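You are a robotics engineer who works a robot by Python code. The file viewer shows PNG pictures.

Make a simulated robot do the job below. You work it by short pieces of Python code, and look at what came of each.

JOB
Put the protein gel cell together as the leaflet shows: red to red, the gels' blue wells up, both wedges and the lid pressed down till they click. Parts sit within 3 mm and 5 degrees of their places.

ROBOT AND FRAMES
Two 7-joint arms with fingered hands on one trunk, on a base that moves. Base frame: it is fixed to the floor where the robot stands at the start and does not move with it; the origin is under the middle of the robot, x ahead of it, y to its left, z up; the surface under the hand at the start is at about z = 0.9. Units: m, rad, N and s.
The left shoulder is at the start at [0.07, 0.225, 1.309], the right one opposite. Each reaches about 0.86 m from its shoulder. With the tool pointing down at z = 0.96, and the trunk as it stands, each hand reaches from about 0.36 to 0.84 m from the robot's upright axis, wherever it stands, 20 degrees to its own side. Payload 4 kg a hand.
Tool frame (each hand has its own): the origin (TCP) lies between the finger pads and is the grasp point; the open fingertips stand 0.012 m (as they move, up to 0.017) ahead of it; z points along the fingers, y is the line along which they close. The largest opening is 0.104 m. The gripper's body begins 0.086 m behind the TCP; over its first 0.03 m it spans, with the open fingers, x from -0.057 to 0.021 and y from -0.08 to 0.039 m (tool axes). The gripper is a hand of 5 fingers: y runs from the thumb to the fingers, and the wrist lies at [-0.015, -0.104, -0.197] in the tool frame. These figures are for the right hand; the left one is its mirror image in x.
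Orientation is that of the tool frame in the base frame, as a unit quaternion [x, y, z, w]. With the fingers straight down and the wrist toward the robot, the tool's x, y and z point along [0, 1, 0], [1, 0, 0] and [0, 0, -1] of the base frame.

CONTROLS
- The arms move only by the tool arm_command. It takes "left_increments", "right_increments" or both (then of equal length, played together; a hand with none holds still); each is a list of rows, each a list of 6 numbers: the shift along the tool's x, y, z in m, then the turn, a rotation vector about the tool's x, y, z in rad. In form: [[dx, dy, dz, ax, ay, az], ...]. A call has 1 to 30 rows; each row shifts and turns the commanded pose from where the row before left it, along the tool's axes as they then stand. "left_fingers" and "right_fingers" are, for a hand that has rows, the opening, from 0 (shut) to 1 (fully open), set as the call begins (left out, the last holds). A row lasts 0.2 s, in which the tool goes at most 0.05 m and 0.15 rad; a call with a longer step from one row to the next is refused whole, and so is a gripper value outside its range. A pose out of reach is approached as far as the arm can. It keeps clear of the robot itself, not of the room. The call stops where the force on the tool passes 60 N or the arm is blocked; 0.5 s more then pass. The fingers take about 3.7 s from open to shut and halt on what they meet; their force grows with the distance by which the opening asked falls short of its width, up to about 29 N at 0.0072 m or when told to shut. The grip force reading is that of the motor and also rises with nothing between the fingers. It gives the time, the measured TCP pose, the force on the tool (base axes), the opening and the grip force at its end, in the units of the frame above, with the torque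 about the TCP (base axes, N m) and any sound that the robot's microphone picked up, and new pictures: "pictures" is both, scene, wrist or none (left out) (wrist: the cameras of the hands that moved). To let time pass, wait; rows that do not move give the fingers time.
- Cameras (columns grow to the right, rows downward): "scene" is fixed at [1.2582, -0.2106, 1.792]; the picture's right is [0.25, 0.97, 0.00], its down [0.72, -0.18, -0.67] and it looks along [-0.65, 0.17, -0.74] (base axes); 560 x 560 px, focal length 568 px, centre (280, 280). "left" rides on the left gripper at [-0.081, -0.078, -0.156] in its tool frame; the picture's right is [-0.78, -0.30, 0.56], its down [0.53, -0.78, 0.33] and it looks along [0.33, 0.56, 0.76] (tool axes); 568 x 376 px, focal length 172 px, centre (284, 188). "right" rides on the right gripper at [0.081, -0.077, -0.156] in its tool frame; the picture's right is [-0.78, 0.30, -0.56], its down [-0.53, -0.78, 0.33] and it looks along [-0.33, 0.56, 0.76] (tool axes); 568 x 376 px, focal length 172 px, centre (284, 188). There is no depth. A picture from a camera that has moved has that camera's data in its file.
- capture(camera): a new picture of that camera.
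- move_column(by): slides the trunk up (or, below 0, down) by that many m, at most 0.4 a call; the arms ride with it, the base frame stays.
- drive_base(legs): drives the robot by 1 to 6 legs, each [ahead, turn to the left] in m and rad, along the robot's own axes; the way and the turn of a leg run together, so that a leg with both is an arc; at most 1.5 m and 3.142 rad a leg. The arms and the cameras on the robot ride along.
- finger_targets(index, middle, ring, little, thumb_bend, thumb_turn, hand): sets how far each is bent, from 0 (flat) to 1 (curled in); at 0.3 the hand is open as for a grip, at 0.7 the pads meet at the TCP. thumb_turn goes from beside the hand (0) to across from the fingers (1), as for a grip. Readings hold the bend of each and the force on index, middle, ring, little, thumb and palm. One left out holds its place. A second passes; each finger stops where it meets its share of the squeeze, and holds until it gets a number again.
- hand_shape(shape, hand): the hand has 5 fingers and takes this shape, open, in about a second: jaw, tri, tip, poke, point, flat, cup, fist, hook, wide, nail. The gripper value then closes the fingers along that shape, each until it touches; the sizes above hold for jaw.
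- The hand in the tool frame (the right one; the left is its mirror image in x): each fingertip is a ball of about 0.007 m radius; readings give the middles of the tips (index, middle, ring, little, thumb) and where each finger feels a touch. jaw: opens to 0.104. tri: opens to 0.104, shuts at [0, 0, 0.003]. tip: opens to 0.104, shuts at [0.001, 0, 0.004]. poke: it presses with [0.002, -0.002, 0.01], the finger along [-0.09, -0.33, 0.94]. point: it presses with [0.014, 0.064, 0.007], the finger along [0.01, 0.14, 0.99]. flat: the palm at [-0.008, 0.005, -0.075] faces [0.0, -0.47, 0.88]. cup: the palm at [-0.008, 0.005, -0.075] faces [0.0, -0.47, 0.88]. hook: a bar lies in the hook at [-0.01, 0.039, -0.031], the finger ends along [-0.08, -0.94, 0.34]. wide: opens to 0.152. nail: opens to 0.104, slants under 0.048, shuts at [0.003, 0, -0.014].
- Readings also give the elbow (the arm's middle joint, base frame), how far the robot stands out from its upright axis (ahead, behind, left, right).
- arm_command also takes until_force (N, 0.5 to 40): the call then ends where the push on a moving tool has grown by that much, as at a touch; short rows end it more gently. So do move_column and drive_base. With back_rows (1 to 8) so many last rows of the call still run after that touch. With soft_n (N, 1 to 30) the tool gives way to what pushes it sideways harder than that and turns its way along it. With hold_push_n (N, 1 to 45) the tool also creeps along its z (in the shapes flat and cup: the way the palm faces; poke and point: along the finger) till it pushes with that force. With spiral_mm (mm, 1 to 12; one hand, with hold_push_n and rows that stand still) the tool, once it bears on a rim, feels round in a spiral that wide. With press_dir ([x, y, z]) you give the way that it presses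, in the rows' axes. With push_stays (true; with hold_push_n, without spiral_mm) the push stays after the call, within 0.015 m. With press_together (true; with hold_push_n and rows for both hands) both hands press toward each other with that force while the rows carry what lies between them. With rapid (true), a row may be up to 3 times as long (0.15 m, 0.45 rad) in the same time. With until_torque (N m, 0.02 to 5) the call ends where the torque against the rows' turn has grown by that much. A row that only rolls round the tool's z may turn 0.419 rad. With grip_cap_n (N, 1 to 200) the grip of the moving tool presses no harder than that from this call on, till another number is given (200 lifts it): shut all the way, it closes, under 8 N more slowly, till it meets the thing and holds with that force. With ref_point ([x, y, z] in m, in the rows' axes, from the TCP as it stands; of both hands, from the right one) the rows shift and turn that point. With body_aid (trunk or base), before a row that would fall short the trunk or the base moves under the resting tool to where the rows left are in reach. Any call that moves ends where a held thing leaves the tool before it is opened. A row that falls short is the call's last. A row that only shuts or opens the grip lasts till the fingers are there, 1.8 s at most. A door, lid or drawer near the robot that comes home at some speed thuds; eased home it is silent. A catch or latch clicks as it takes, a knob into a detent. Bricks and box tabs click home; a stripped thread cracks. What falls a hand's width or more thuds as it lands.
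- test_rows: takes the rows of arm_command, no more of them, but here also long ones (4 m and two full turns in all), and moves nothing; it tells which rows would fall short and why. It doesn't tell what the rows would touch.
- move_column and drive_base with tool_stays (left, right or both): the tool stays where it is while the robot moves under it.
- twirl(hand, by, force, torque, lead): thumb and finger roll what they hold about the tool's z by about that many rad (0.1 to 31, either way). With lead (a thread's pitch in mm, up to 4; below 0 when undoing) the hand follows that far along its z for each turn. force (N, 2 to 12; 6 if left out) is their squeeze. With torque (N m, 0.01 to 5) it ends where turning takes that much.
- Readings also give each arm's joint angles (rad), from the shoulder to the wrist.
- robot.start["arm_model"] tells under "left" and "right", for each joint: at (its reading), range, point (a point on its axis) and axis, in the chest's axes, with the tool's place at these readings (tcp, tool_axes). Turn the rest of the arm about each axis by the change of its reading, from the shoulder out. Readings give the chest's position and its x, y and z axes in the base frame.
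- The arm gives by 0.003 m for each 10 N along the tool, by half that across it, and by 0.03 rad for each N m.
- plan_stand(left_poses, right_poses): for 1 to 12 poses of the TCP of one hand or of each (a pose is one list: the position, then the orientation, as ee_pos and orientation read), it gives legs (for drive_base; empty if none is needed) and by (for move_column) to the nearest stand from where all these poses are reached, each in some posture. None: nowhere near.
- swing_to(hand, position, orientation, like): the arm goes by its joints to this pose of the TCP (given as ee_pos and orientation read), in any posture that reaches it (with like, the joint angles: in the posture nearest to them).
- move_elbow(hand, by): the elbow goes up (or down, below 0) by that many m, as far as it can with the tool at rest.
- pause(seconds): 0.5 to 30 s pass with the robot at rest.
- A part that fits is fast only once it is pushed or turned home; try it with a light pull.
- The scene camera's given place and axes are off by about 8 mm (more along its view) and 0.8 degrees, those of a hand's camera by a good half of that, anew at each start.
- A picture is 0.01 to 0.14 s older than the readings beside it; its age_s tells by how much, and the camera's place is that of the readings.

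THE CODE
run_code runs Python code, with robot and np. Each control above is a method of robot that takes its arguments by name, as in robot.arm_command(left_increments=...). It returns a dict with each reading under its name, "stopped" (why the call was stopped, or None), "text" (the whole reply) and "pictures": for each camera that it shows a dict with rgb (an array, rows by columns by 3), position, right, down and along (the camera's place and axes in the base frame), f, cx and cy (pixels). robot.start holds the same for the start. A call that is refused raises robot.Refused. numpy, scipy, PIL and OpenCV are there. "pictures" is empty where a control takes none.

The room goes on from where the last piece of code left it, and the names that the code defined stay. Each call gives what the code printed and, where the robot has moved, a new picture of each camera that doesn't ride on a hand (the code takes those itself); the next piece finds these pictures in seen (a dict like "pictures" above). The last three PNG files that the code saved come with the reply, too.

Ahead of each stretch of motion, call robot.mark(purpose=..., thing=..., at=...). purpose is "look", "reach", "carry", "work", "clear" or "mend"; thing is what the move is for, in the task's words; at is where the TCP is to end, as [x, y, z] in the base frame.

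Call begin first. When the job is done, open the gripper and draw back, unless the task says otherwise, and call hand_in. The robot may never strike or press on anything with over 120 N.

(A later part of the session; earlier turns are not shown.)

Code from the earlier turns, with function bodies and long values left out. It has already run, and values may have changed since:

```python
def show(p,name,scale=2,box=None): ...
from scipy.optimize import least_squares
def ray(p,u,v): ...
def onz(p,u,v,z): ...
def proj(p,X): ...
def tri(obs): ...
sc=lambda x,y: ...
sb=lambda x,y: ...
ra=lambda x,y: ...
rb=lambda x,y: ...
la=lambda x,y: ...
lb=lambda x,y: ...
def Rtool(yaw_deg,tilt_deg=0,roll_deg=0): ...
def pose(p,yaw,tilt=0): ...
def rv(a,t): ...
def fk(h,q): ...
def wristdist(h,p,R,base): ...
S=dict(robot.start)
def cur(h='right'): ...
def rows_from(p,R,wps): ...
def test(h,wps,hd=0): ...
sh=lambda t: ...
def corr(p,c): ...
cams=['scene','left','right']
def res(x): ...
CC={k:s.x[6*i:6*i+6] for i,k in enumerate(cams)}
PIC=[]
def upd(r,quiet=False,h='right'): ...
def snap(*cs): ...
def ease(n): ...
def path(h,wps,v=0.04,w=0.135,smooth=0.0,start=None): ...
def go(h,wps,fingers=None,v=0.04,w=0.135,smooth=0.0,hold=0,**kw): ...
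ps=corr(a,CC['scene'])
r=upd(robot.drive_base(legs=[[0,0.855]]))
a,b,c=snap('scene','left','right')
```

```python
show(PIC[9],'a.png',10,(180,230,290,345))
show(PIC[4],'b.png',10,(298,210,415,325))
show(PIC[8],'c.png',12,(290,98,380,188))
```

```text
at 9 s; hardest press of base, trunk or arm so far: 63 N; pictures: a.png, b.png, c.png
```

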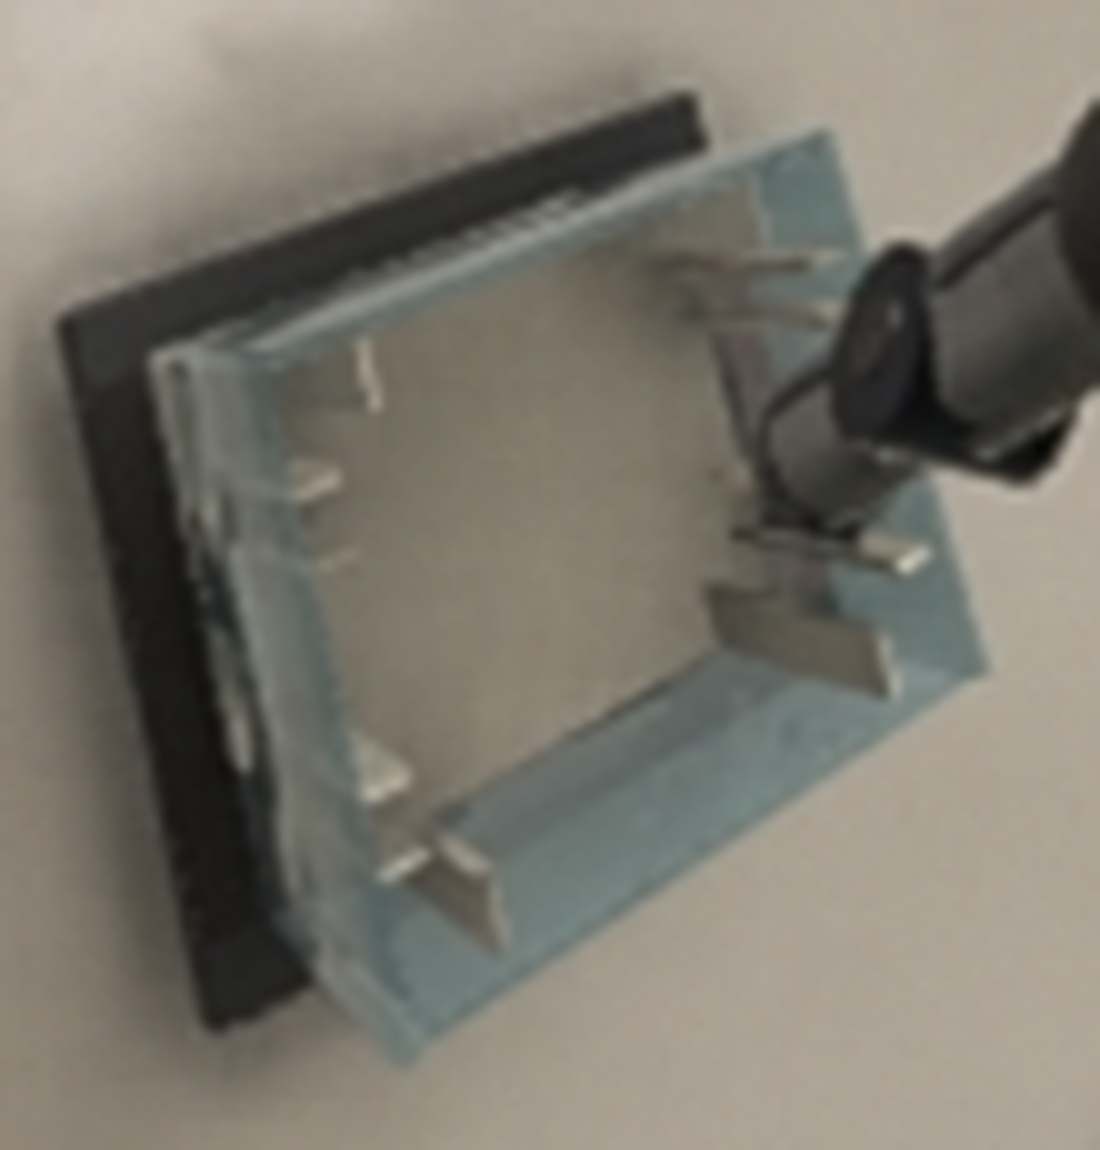

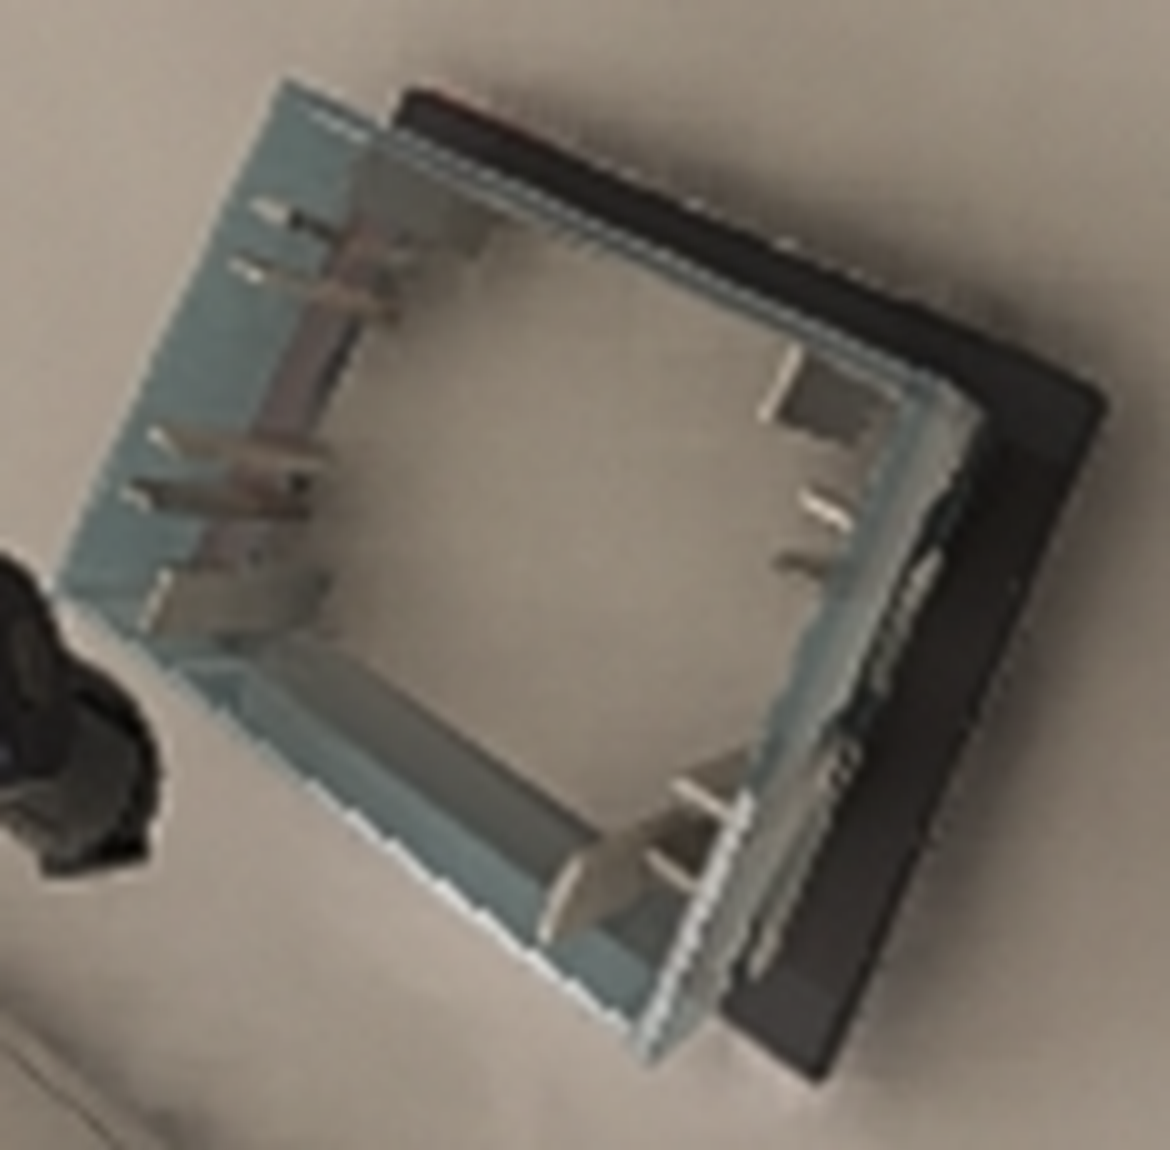

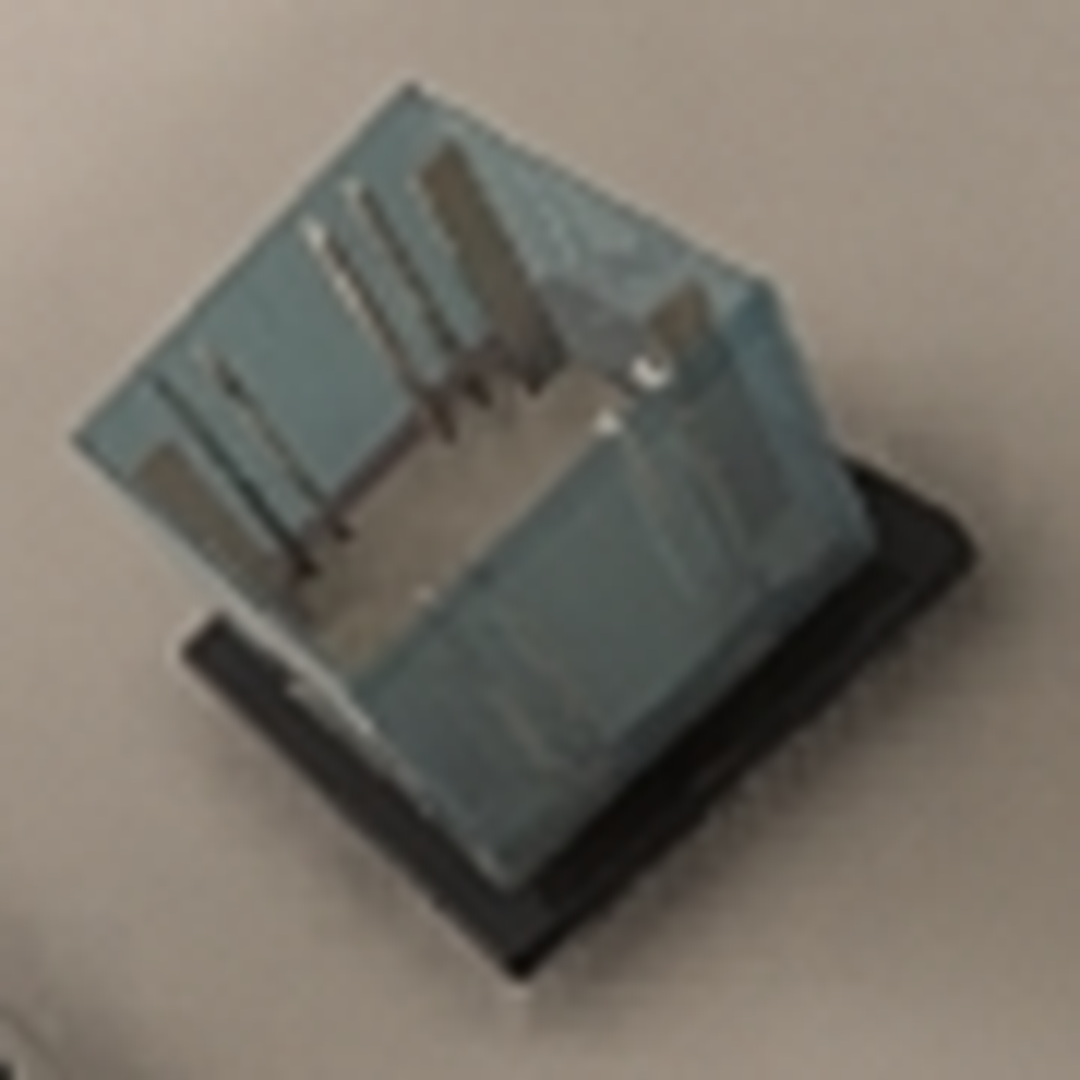

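```python
show(PIC[6],'a.png',10,(260,255,360,365))
show(PIC[4],'b.png',8,(230,75,380,185))
show(PIC[8],'c.png',8,(272,0,427,95))
```

```text
at 9 s; hardest press of base, trunk or arm so far: 63 N; pictures: a.png, b.png, c.png
```

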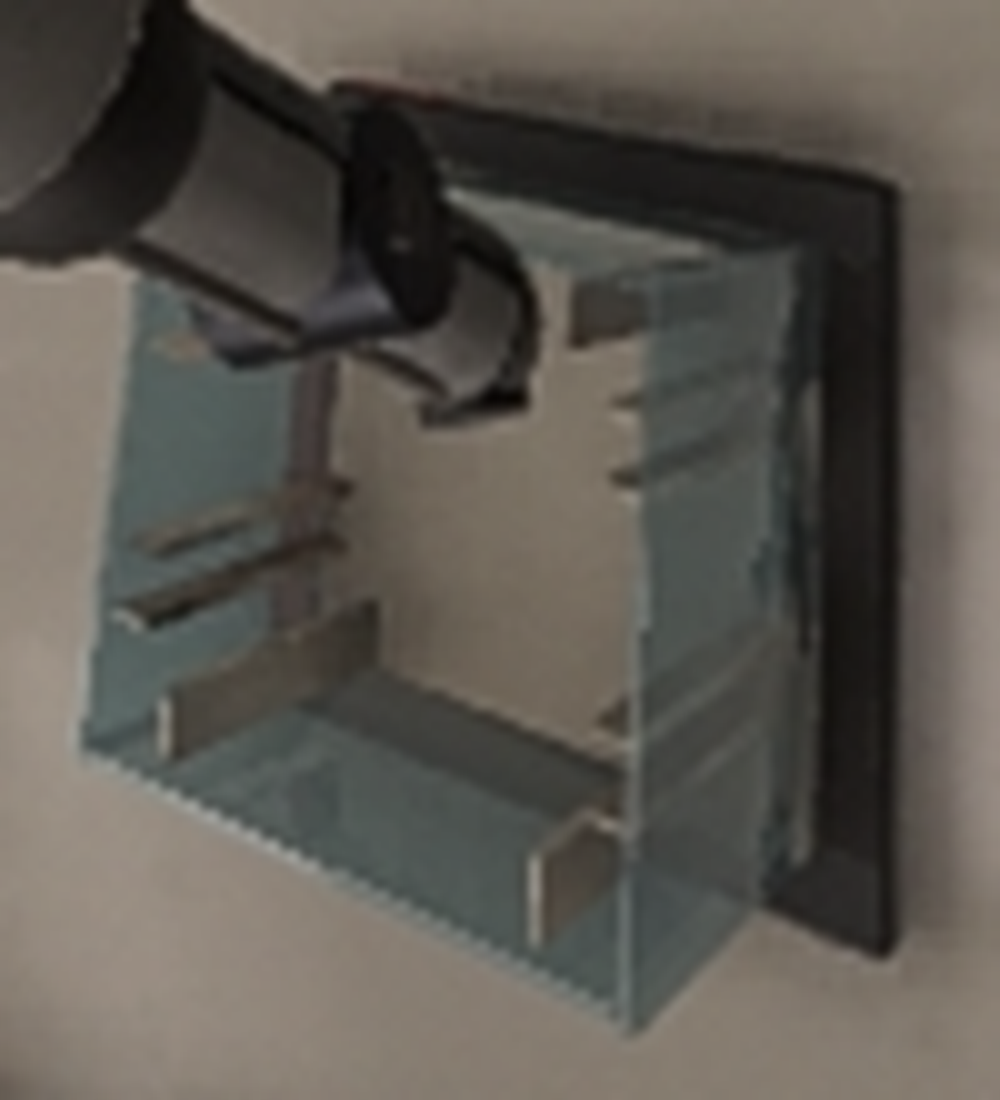

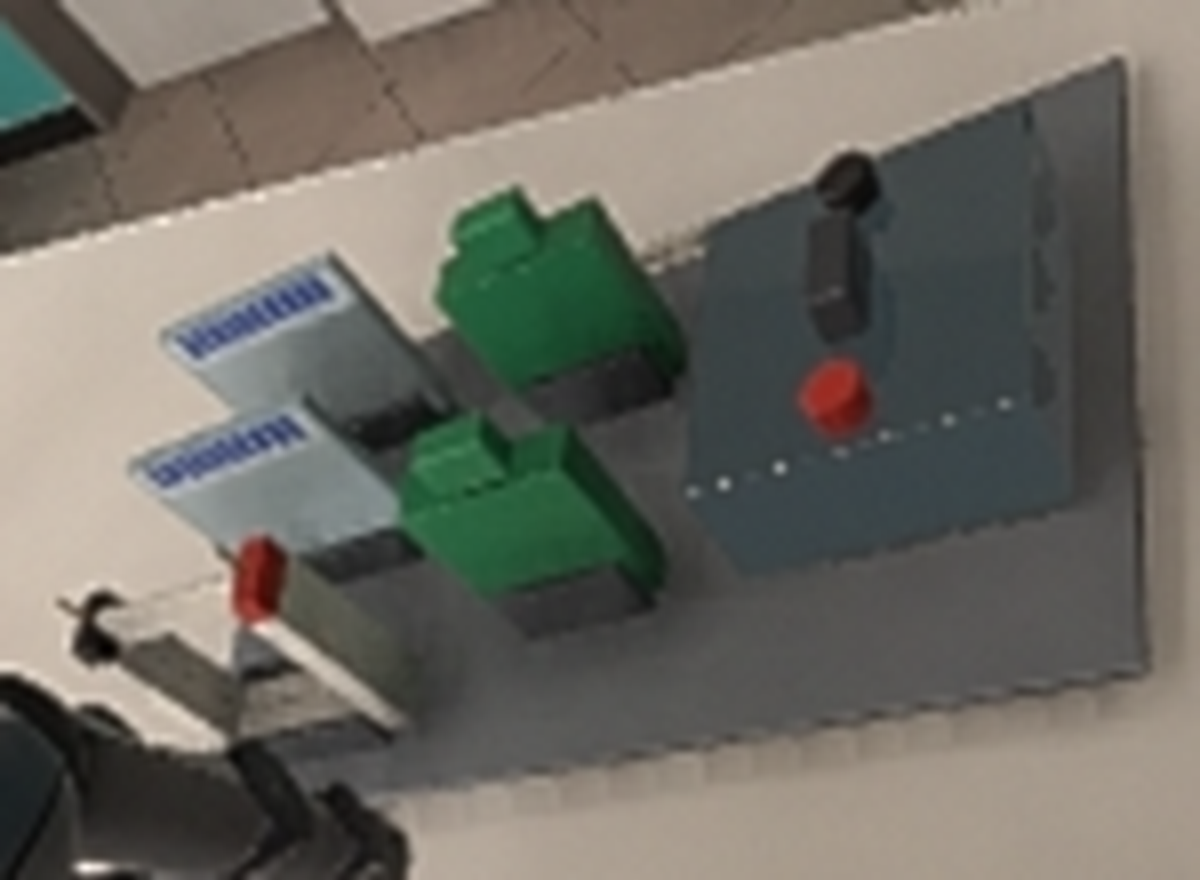

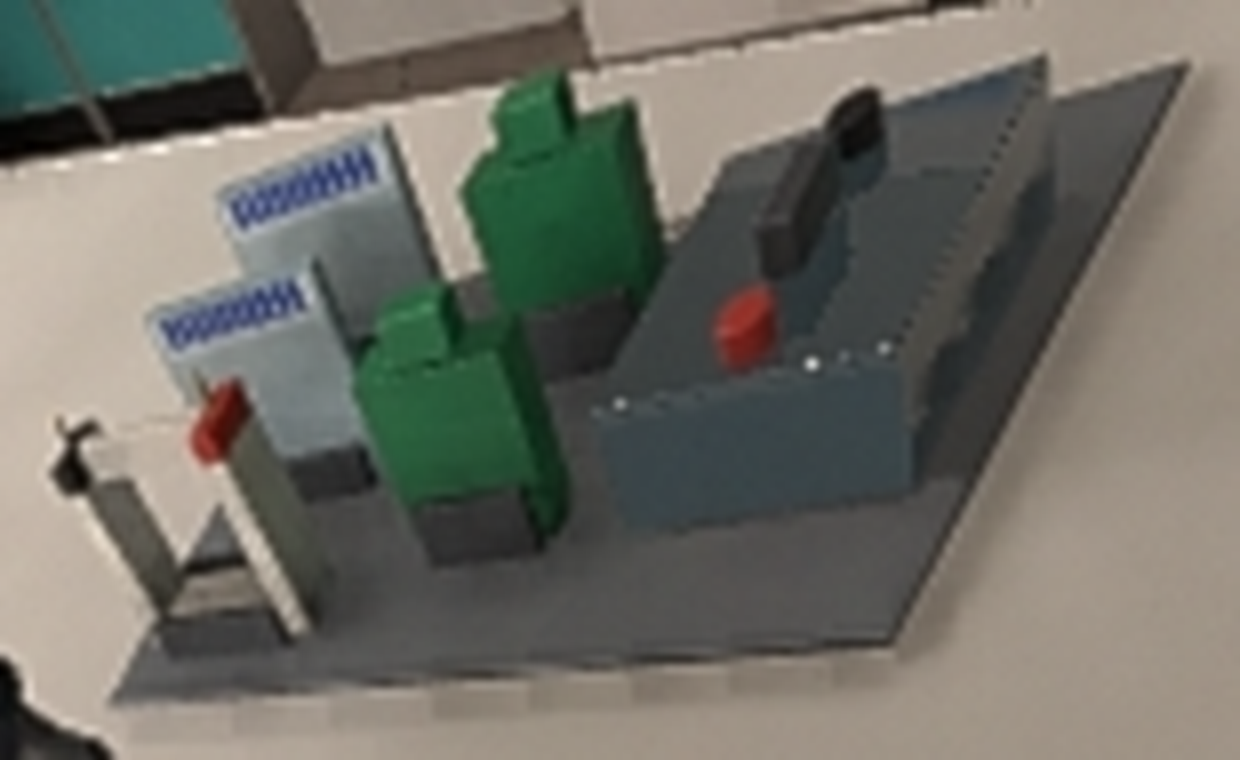

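```python
avg=dict(PIC[0]);avg['rgb']=np.mean([PIC[i]['rgb'].astype(float) for i in (0,3,5,7)],0)
def showg(p,name,scale,box,g=0.75):
    q=dict(p);q['rgb']=np.clip(255*(np.array(p['rgb'],float)/255)**g*1.1,0,255);show(q,name,scale,box)
showg(avg,'a.png',8,(255,340,400,490))
showg(avg,'b.png',9,(182,282,320,415))
showg(avg,'c.png',12,(315,187,407,282))
```

```text
at 9 s; hardest press of base, trunk or arm so far: 63 N; pictures: a.png, b.png, c.png
```

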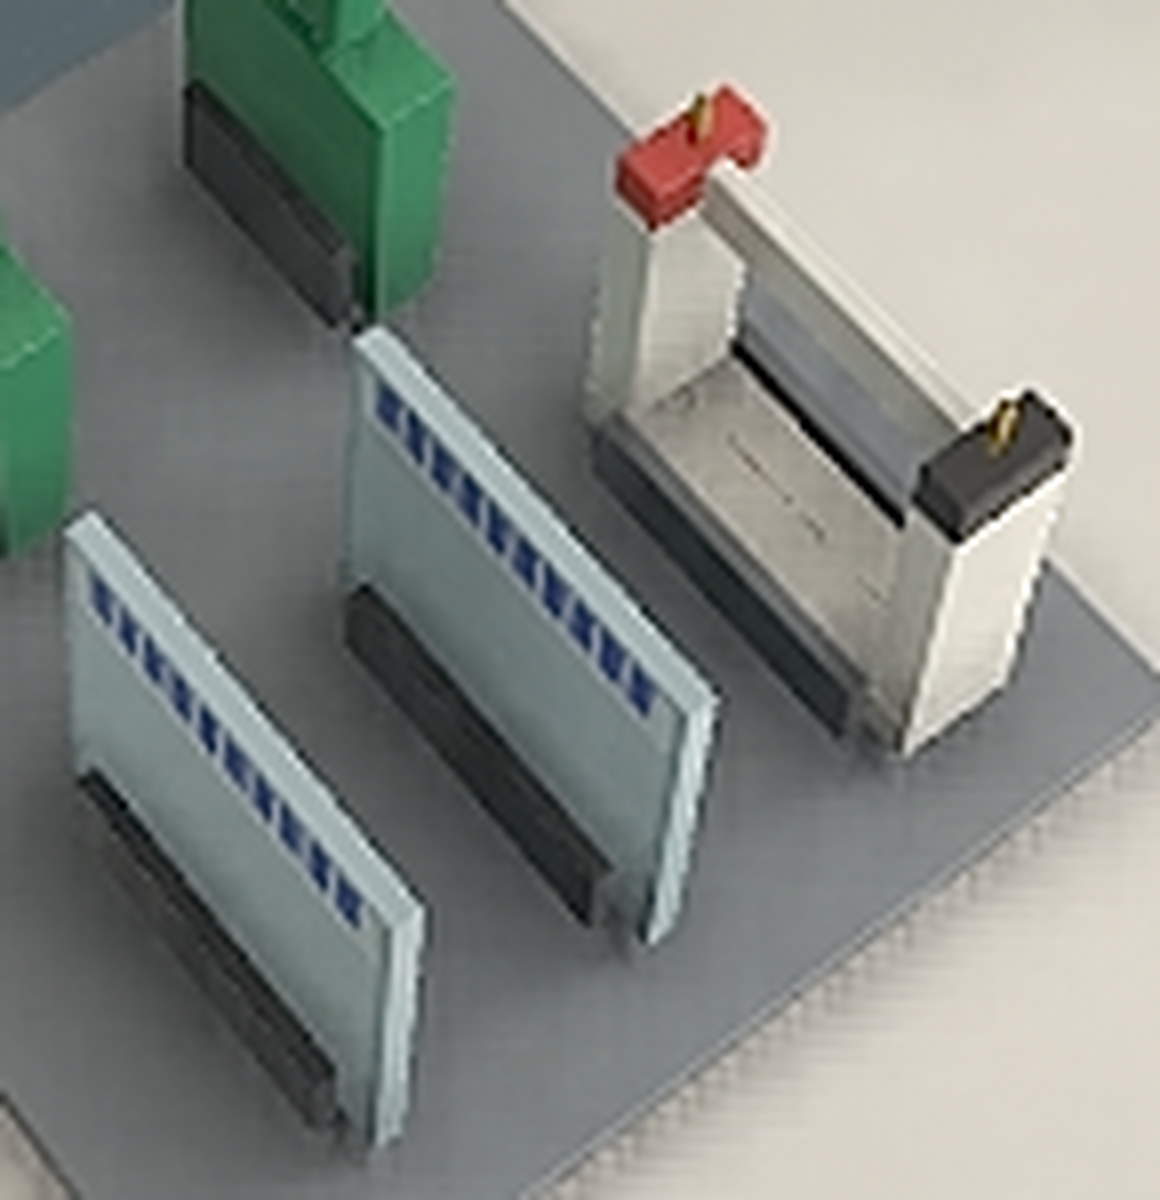

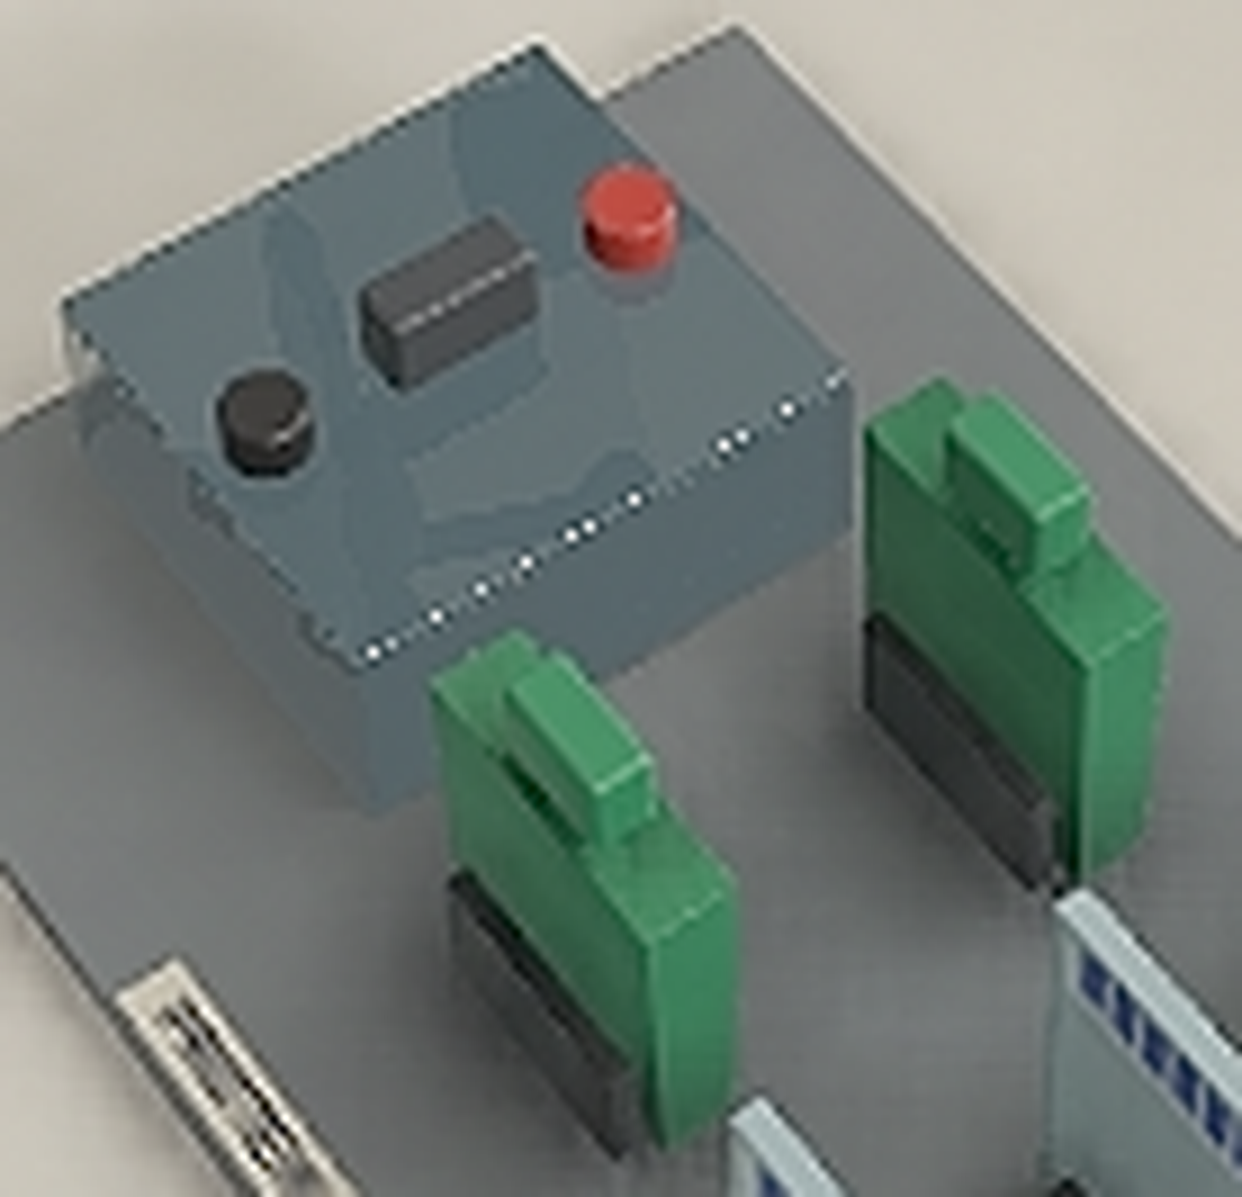

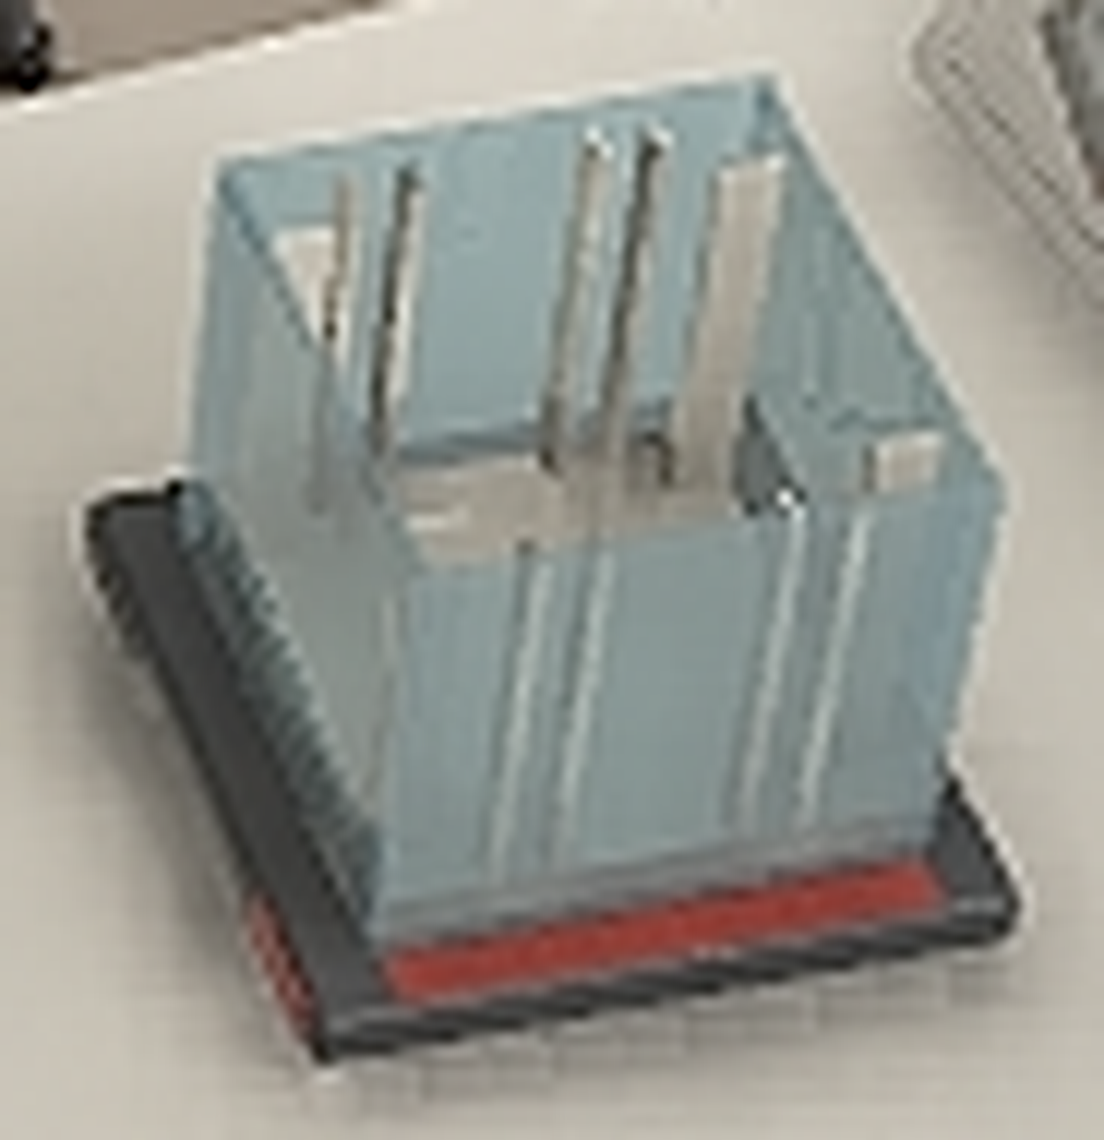

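```python
PR=dict(tank_x=.437,tank_y=.167,tank_a=0.01,ta=.0555,tb=.052,tz=1.006,ba=.069,bb=.065,bz=.914,r1=.017,r2=.028,ru=.0455,rz=1.003,su=.036,sv=.037,sz=1.003,
 tray_x=.73,tray_y=-.096,tray_a=.41,ya=.2,yb=.125,yz=.906,
 core_x=.813,core_y=.028,core_a=.41,ca=.05,cb=.016,cz=1.016,ci=.038,cp=.044,cpz=1.028,
 g1_x=.845,g1_y=-.046,g1_a=.41,g2_x=.872,g2_y=-.11,g2_a=.41,ga=.05,gb=.004,gz=1.007,
 w1_x=.7,w1_y=-.05,w1_a=.41,w2_x=.73,w2_y=-.15,w2_a=.41,wa=.035,wb=.011,wz=.99,wta=.016,wtb=.007,wtz=1.01,
 lid_x=.614,lid_y=-.145,lid_a=.41,la_=.057,lb_=.06,lz=.962,lk=.044,lkz=.973,ha=.007,hb=.02,hz=.98,
 tc_x=.312,tc_y=-.3836,tc_a=0,tcz=.9)
OBS=[]
def add(pid,box,sc_,lst,sig=0.5):
    for e in lst:
        o,ex,x,y=e[:4]
        OBS.append((pid,o,compile('('+ex+')','e','eval'),np.array([box[0]+x/sc_,box[1]+y/sc_]),e[4] if len(e)>4 else sig,ex))
def wpt(pr,o,code):
    u,v,z=eval(code,{},pr) if not isinstance(code,(tuple,list,np.ndarray)) else code
    a=pr[o+'_a'];c,s_=np.cos(a),np.sin(a)
    return np.array([pr[o+'_x']+c*u-s_*v,pr[o+'_y']+s_*u+c*v,z])
# scene
add(0,(315,187),12,[('tank','-ta,-tb,tz',215,160),('tank','-ta,tb,tz',772,70),('tank','ta,tb,tz',1005,478),('tank','ta,-tb,tz',412,578,1),('tank','ba,-bb,bz',316,1030),('tank','ba,bb,bz',1025,897),('tank','-ba,-bb,bz',84,503),
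 ('tank','-su,sv,sz',718,165),('tank','su,sv,sz',872,445),('tank','-ru,r1,rz',603,150),('tank','-ru,r2,rz',661,142),('tank','-ru,-r1,rz',418,180),('tank','-ru,-r2,rz',357,190)])
add(0,(150,275),4.5,[('tray','-ya,yb,yz',515,44),('tray','-ya,-yb,yz',32,311),('tray','ya,-yb,yz',608,1087),('tray','ya,yb,yz',1136,683)])
add(0,(255,340),8,[('core','-ca,-cb,cz',615,158),('core','-ca,cb,cz',727,84),('core','-ci,cb,cz',768,122),('core','-ci,-cb,cz',655,198),('core','ci,-cb,cz',918,470),('core','ci,cb,cz',1031,389),('core','ca,cb,cz',1076,430),('core','ca,-cb,cz',962,514),('core','ca,-cb,yz',903,757),('core','-cp,0,cpz',703,96),('core','cp,0,cpz',1012,404),
 ('g1','-ga,-gb,gz',353,343),('g1','-ga,gb,gz',381,325),('g1','ga,gb,gz',719,695),('g1','ga,-gb,gz',690,715),('g1','ga,-gb,yz',645,948),
 ('g2','-ga,-gb,gz',64,530),('g2','-ga,gb,gz',93,510),('g2','ga,gb,gz',426,908),('g2','ga,-gb,gz',394,930),('g2','ga,-gb,yz',376,1152)])
add(0,(182,282),9,[('lid','-la_,lb_,lz',538,42),('lid','-la_,-lb_,lz',60,303),('lid','la_,-lb_,lz',356,665),('lid','la_,lb_,lz',852,372),('lid','la_,-lb_,yz',372,820),('lid','0,lk,lkz',629,202),('lid','0,-lk,lkz',263,405),
 ('lid','-ha,hb,hz',495,212),('lid','ha,hb,hz',536,254),('lid','ha,-hb,hz',397,328),('lid','-ha,-hb,hz',360,287),
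 ('w1','-wa,-wb,wz',866,424),('w1','-wa,wb,wz',941,376),('w1','wa,wb,wz',1169,610),('w1','wa,-wb,wz',1090,662),('w1','-wta,-wtb,wtz',946,424),('w1','-wta,wtb,wtz',992,392),('w1','wta,wtb,wtz',1089,490),('w1','wta,-wtb,wtz',1040,521),
 ('w2','-wa,-wb,wz',432,680),('w2','-wa,wb,wz',516,628),('w2','wa,wb,wz',737,886),('w2','wa,-wb,wz',650,942),('w2','-wta,-wtb,wtz',506,684),('w2','-wta,wtb,wtz',559,650),('w2','wta,wtb,wtz',652,757),('w2','wta,-wtb,wtz',597,792)])
add(0,(0,0),1,[('tc','0,0,tcz',102.7,250)]);add(2,(0,0),1,[('tc','0,0,tcz',272.5,356.8)]);add(4,(0,0),2,[('tc','0,0,tcz',1104,46)]);add(6,(0,0),2,[('tc','0,0,tcz',748,186),('tray','-ya,-yb,yz',573,285),('tray','-ya,yb,yz',608,404)])
# left 1
add(1,(370,215),7,[('tank','ta,-tb,tz',575,97),('tank','ta,tb,tz',85,305),('tank','-ta,-tb,tz',1208,760),('tank','-ta,tb,tz',472,925),('tank','ba,-bb,bz',527,82),('tank','ba,bb,bz',55,287),('tank','-su,sv,sz',483,775),('tank','-su,-sv,sz',945,652),('tank','su,sv,sz',205,364),('tank','su,-sv,sz',570,214),('tank','ru,r1,rz',265,293),('tank','ru,r2,rz',216,310),('tank','ru,-r1,rz',436,222),('tank','-ru,-r2,rz',945,722),('tank','-ru,-r1,rz',865,742)])
add(1,(340,10),5.5,[('tray','ya,yb,yz',62,607),('tray','-ya,yb,yz',1240,957),('lid','0,lk,lkz',1180,497),('lid','la_,lb_,lz',848,535),('lid','la_,lb_,yz',790,638),('core','cp,0,cpz',107,360),('core','-cp,0,cpz',312,378),('core','-ca,-cb,cz',357,381),('core','-ca,cb,cz',311,446),('core','-ci,cb,cz',274,443),('core','-ca,cb,yz',320,614),
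 ('g1','-ga,-gb,gz',475,230),('g1','ga,gb,gz',214,246),('g2','-ga,-gb,gz',605,70),('g2','ga,gb,gz',319,110),
 ('w1','-wa,-wb,wz',792,397),('w1','wa,wb,wz',494,427),('w1','-wa,wb,wz',745,449),('w1','-wta,-wtb,wtz',712,346),('w1','wta,wtb,wtz',574,379),('w1','wta,-wtb,wtz',602,344),('w1','-wta,wtb,wtz',688,382),
 ('w2','-wa,-wb,wz',1020,116),('w2','wa,wb,wz',686,186),('w2','wa,-wb,wz',722,138),('w2','-wta,-wtb,wtz',942,67),('w2','wta,-wtb,wtz',820,76),('w2','wta,wtb,wtz',790,114)])
# right 2
add(2,(170,55),7,[('tray','-ya,yb,yz',82,1100),('tray','-ya,-yb,yz',768,1160),('tray','ya,yb,yz',252,200),('lid','0,lk,lkz',428,856),('lid','0,-lk,lkz',668,912),('lid','la_,lb_,lz',383,715),('core','cp,0,cpz',438,55),('core','ca,cb,cz',390,60),('core','ca,-cb,cz',465,102),('core','-ci,cb,cz',370,226),('core','-ci,-cb,cz',448,265),('core','-ca,cb,yz',294,440),
 ('g1','-ga,0,gz',614,372),('g1','ga,0,gz',617,195),('g2','-ga,0,gz',765,447),('g2','ga,0,gz',758,272),('w1','-wa,-wb,wz',474,606),('w1','-wa,wb,wz',420,588)])
add(2,(0,95),7,[('tank','ta,-tb,tz',428,285),('tank','ba,-bb,bz',688,482)],0.8)
# right 9
add(9,(180,230),10,[('tank','ta,tb,tz',830,126),('tank','ta,-tb,tz',994,670),('tank','-ta,-tb,tz',405,1070),('tank','ba,bb,bz',694,89),('tank','-ba,bb,bz',60,318),('tank','-ba,-bb,bz',212,1034),('tank','-su,sv,sz',377,410),('tank','-su,-sv,sz',492,870),('tank','su,-sv,sz',880,632),('tank','-ru,r2,rz',338,481),('tank','-ru,r1,rz',357,553),('tank','-ru,-r1,rz',408,778),('tank','-ru,-r2,rz',428,855),('tank','ru,-r2,rz',897,567)])
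# left 4
add(4,(298,210),10,[('tank','ta,-tb,tz',285,74),('tank','ta,tb,tz',50,590),('tank','-ta,tb,tz',652,1066),('tank','ba,-bb,bz',410,86),('tank','-ba,-bb,bz',1104,395),('tank','-ba,bb,bz',820,1085),('tank','-su,-sv,sz',765,418),('tank','su,sv,sz',168,572),('tank','-su,sv,sz',577,853),('tank','-ru,-r2,rz',805,497),('tank','-ru,-r1,rz',778,562),('tank','-ru,r1,rz',675,782),('tank','-ru,r2,rz',645,853),('tank','ru,-r2,rz',278,215),('tank','ru,-r1,rz',258,273)])
add(4,(230,75),8,[('tray','-ya,-yb,yz',1122,55),('tray','-ya,yb,yz',1145,672),('lid','0,lk,lkz',830,395),('lid','0,-lk,lkz',843,178),('lid','la_,lb_,lz',685,492),('lid','-la_,-lb_,lz',1025,98),('lid','la_,-lb_,lz',708,226),('lid','-la_,lb_,yz',1074,502),('core','cp,0,cpz',58,600),('g1','ga,gb,gz',127,467),('g1','-ga,0,gz',303,397),('g2','ga,gb,gz',160,335),('g2','-ga,0,gz',329,255),('w1','-wa,-wb,wz',570,422),('w1','-wta,-wtb,wtz',477,409),('w2','-wa,-wb,wz',595,196),('w2','-wta,-wtb,wtz',519,184)])
# left 6
add(6,(260,255),10,[('tank','ta,tb,tz',76,752),('tank','-ta,tb,tz',632,1040),('tank','-ta,-tb,tz',660,268,1),('tank','ba,-bb,bz',332,82),('tank','-ba,-bb,bz',893,186),('tank','-ba,bb,bz',885,958),('tank','su,sv,sz',165,700),('tank','-su,sv,sz',536,855),('tank','ru,r2,rz',138,622),('tank','-ru,r1,rz',592,737),('tank','-ru,r2,rz',590,818)])
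# left 8
add(8,(290,98),12,[('tank','ta,-tb,tz',411,80),('tank','ta,tb,tz',68,438),('tank','-ta,-tb,tz',773,284),('tank','-ta,tb,tz',358,712,1),('tank','ba,bb,bz',177,650),('tank','-ba,bb,bz',510,965,0.8),('tank','-ba,-bb,bz',968,525,0.8),('tank','su,sv,sz',172,440),('tank','su,-sv,sz',413,177)])
add(8,(272,0),8,[('tray','-ya,-yb,yz',1188,60),('tray','-ya,yb,yz',892,638),('tray','ya,yb,yz',108,698),('lid','-la_,-lb_,lz',1045,52),('lid','la_,-lb_,lz',727,160),('lid','la_,lb_,lz',590,410),('lid','0,lk,lkz',743,315),('core','cp,0,cpz',58,417),('core','-ca,cb,yz',310,634),('g1','ga,gb,gz',143,317),('g1','-ga,0,gz',314,258),('g2','ga,gb,gz',215,195),('g2','-ga,0,gz',386,125),('w2','-wa,-wb,wz',634,96),('w2','-wta,-wtb,wtz',564,65),('w1','-wta,-wtb,wtz',446,279)])
CC={k:np.r_[CC[k][:6],0] for k in cams};PE={}
def corr2(p,cc=None,pe=None):
    cc=cc or CC;pe=PE if pe is None else pe
    c=cc[p['cam']];q=corr(p,c[:6]+pe.get(p['id'],np.zeros(6)));q['f']=p['f']*(1+c[6]);return q
def ba(verbose=True,fix=()):
    global CC,PE
    ks=[k for k in PR if k!='tc_a' and k not in fix];pids=sorted({o[0] for o in OBS if PIC[o[0]]['cam']!='scene'});allp=sorted({o[0] for o in OBS})
    def unpack(x):
        cc={k:x[7*i:7*i+7] for i,k in enumerate(cams)};n=21
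        pe={p:x[n+6*i:n+6*i+6] for i,p in enumerate(pids)};n+=6*len(pids)
        pr=dict(PR);pr.update(zip(ks,x[n:]));return cc,pe,pr
    byp={p:[o for o in OBS if o[0]==p] for p in allp}
    def res(x,det=False):
        cc,pe,pr=unpack(x);r=[];D=[]
        for k in cams:
            s=1 if k=='scene' else 0.55
            r+=[cc[k][:3]/(np.array([.006,.006,.01])*s),cc[k][3:6]/(0.01*s),[cc[k][6]/0.003]]
        for p in pids: r+=[pe[p][:3]/0.0008,pe[p][3:]/0.002]
        r.append([(pr[k]-PR0[k])/0.05 for k in ks])
        for p in allp:
            q=corr2(PIC[p],cc,pe);X=np.array([wpt(pr,o[1],o[2]) for o in byp[p]])
            e=proj(q,X)-np.array([o[3] for o in byp[p]]);r.append((e/np.array([o[4] for o in byp[p]])[:,None]).ravel())
            if det: D+=[(p,o[1],o[5],ee) for o,ee in zip(byp[p],e)]
        return D if det else np.concatenate(r)
    PR0=dict(PR)
    x0=np.concatenate([CC[k] for k in cams]+[PE.get(p,np.zeros(6)) for p in pids]+[[PR[k] for k in ks]])
    s=least_squares(res,x0,loss='soft_l1',f_scale=1.5,x_scale=0.001,max_nfev=40)
    CC,PE,pr=unpack(s.x);PR.update(pr);D=res(s.x,True)
    sd=np.sqrt(np.diag(np.linalg.inv(s.jac.T@s.jac)))[-len(ks):]
    print('rms',np.sqrt(np.mean([d[3]**2 for d in D])))
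    for d in D:
        if np.abs(d[3]).max()>1.0: print('  big',d)
    for k in cams: print(k,CC[k])
    if verbose:
        for p in pids: print(p,PE[p])
        print(', '.join(f'{k}={PR[k]:.4f}({1000*e:.1f})' for k,e in zip(ks,sd)))
ba()
```

```text
rms 0.3038496993182011
  big (2, 'core', '-ca,cb,yz', array([-0.3998,  1.0714]))
  big (4, 'tank', '-su,sv,sz', array([-0.2845,  1.027 ]))
  big (6, 'tank', 'su,sv,sz', array([ 0.5888, -1.1964]))
  big (8, 'tank', '-ta,tb,tz', array([-0.3818, -1.0834]))
scene [ 0.      0.0095  0.0086 -0.0023 -0.0072 -0.0132  0.    ]
left [ 0.0001 -0.0049  0.0038  0.0069 -0.0047 -0.0078  0.0002]
right [-0.     -0.0005 -0.0069  0.0042 -0.0002  0.0059 -0.0006]
1 [ 0.0004 -0.0001  0.0001  0.0003  0.0004  0.001 ]
2 [-0.0001  0.0005 -0.0003 -0.0001 -0.0005  0.0006]
4 [-0.0002  0.0004  0.0001 -0.0013  0.0003 -0.0007]
6 [-0.0002 -0.0004  0.0001  0.0008 -0.0018 -0.0013]
8 [-0.0001 -0.0001 -0.0002  0.0008  0.0004  0.0002]
9 [ 0.0001 -0.0005  0.0002  0.0006  0.0005  0.    ]
tank_x=0.4418(1.5), tank_y=0.1662(1.3), tank_a=0.0139(3.1), ta=0.0555(0.3), tb=0.0519(0.3), tz=1.0051(3.6), ba=0.0689(0.4), bb=0.0649(0.4), bz=0.9149(3.8), r1=0.0175(0.2), r2=0.0285(0.3), ru=0.0453(0.2), rz=1.0023(3.6), su=0.0371(0.3), sv=0.0362(0.3), sz=1.0020(3.6), tray_x=0.7327(2.5), tray_y=-0.0946(2.0), tray_a=0.4086(3.2), ya=0.1975(0.9), yb=0.1234(0.6), yz=0.9097(3.8), core_x=0.8154(2.7), core_y=0.0278(2.0), core_a=0.4131(5.7), ca=0.0502(0.4), cb=0.0146(0.3), cz=1.0126(3.6), ci=0.0383(0.4), cp=0.0439(0.5), cpz=1.0284(3.6), g1_x=0.8471(2.9), g1_y=-0.0451(2.1), g1_a=0.4122(7.0), g2_x=0.8743(3.0), g2_y=-0.1087(2.2), g2_a=0.4110(6.9), ga=0.0497(0.3), gb=0.0033(0.2), gz=1.0097(3.7), w1_x=0.7088(2.4), w1_y=-0.0506(1.8), w1_a=0.4209(9.5), w2_x=0.7478(2.6), w2_y=-0.1418(2.1), w2_a=0.4181(9.2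), wa=0.0347(0.3), wb=0.0096(0.2), wz=0.9935(3.7), wta=0.0141(0.2), wtb=0.0062(0.2), wtz=1.0131(3.6), lid_x=0.6185(2.2), lid_y=-0.1440(1.9), lid_a=0.4104(5.0), la_=0.0548(0.4), lb_=0.0589(0.4), lz=0.9635(3.7), lk=0.0437(0.5), lkz=0.9744(3.7), ha=0.0068(0.5), hb=0.0162(0.5), hz=0.9852(3.7), tc_x=0.3178(2.0), tc_y=-0.3799(2.6), tcz=0.9036(4.1)
at 9 s; hardest press of base, trunk or arm so far: 63 N; pictures: none, as the robot has not moved
```

```python
robot.mark(purpose='reach',thing='electrode core',at=[0.815,0.028,1.002])
r=upd(robot.hand_shape(shape='tri',hand='right'));print(r['right_fingertips'],r['right_bend'])
r=go('right',[([0.8154,0.0278,1.07],Rtool(-66.4))],fingers=0.4)
print(r['right_elbow'],r['right_joint angles'],r['right_fingertips'],r['chest position'])
a,b,c=snap('scene','left','right');show(b,'b.png',2);show(c,'c.png',2.4)
```

```text
t 9.7 stop None p [0.4445 0.2476 1.164 ] yaw 47.91 z [-0.0007 -0.0019 -1.    ] F [0.4, 0.1, 0.2] M [0.0, 0.02, -0.03] w 0.1021 gf 0.0 ff [0.0, 0.1, 0.1, 0.0, 0.0, 0.0]
  extra {'hardest press of base, trunk or arm so far': '63 N', 'stops so far': 1}
[[0.0085, 0.0586, 0.0026], [-0.0087, 0.0587, 0.0041], [-0.0251, -0.0076, -0.0503], [-0.0377, -0.0091, -0.0546], [-0.0001, -0.0591, 0.002]] [0.31, 0.3, 0.92, 0.91, 0.3, 0.97]
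t 13.6 stop None p [0.8149 0.0282 1.0705] yaw -66.57 z [-0.0032  0.0055 -1.    ] F [0.5, 1.1, -0.3] M [0.01, 0.0, -0.01] w 0.0407 gf 0.0 ff [0.1, 0.1, 0.0, 0.0, 0.0, 0.1]
  extra {"right joints allow a turn about the tool's z of": [0.349, -2.793], 'hardest press of base, trunk or arm so far': '63 N', 'stops so far': 1}
[0.5436, -0.1026, 1.316] [1.639, 0.901, -1.854, 0.937, 1.168, -1.7, 2.025] [[0.0084, 0.0278, 0.0038], [-0.0095, 0.0277, 0.004], [-0.0246, -0.007, -0.0552], [-0.0354, -0.0088, -0.0621], [-0.0001, -0.0295, 0.0035]] [-0.0012, 0.0008, 1.3051]
pic 10 scene
pic 11 left
pic 12 right
at 14 s; hardest press of base, trunk or arm so far: 63 N; pictures: scene, b.png, c.png
```

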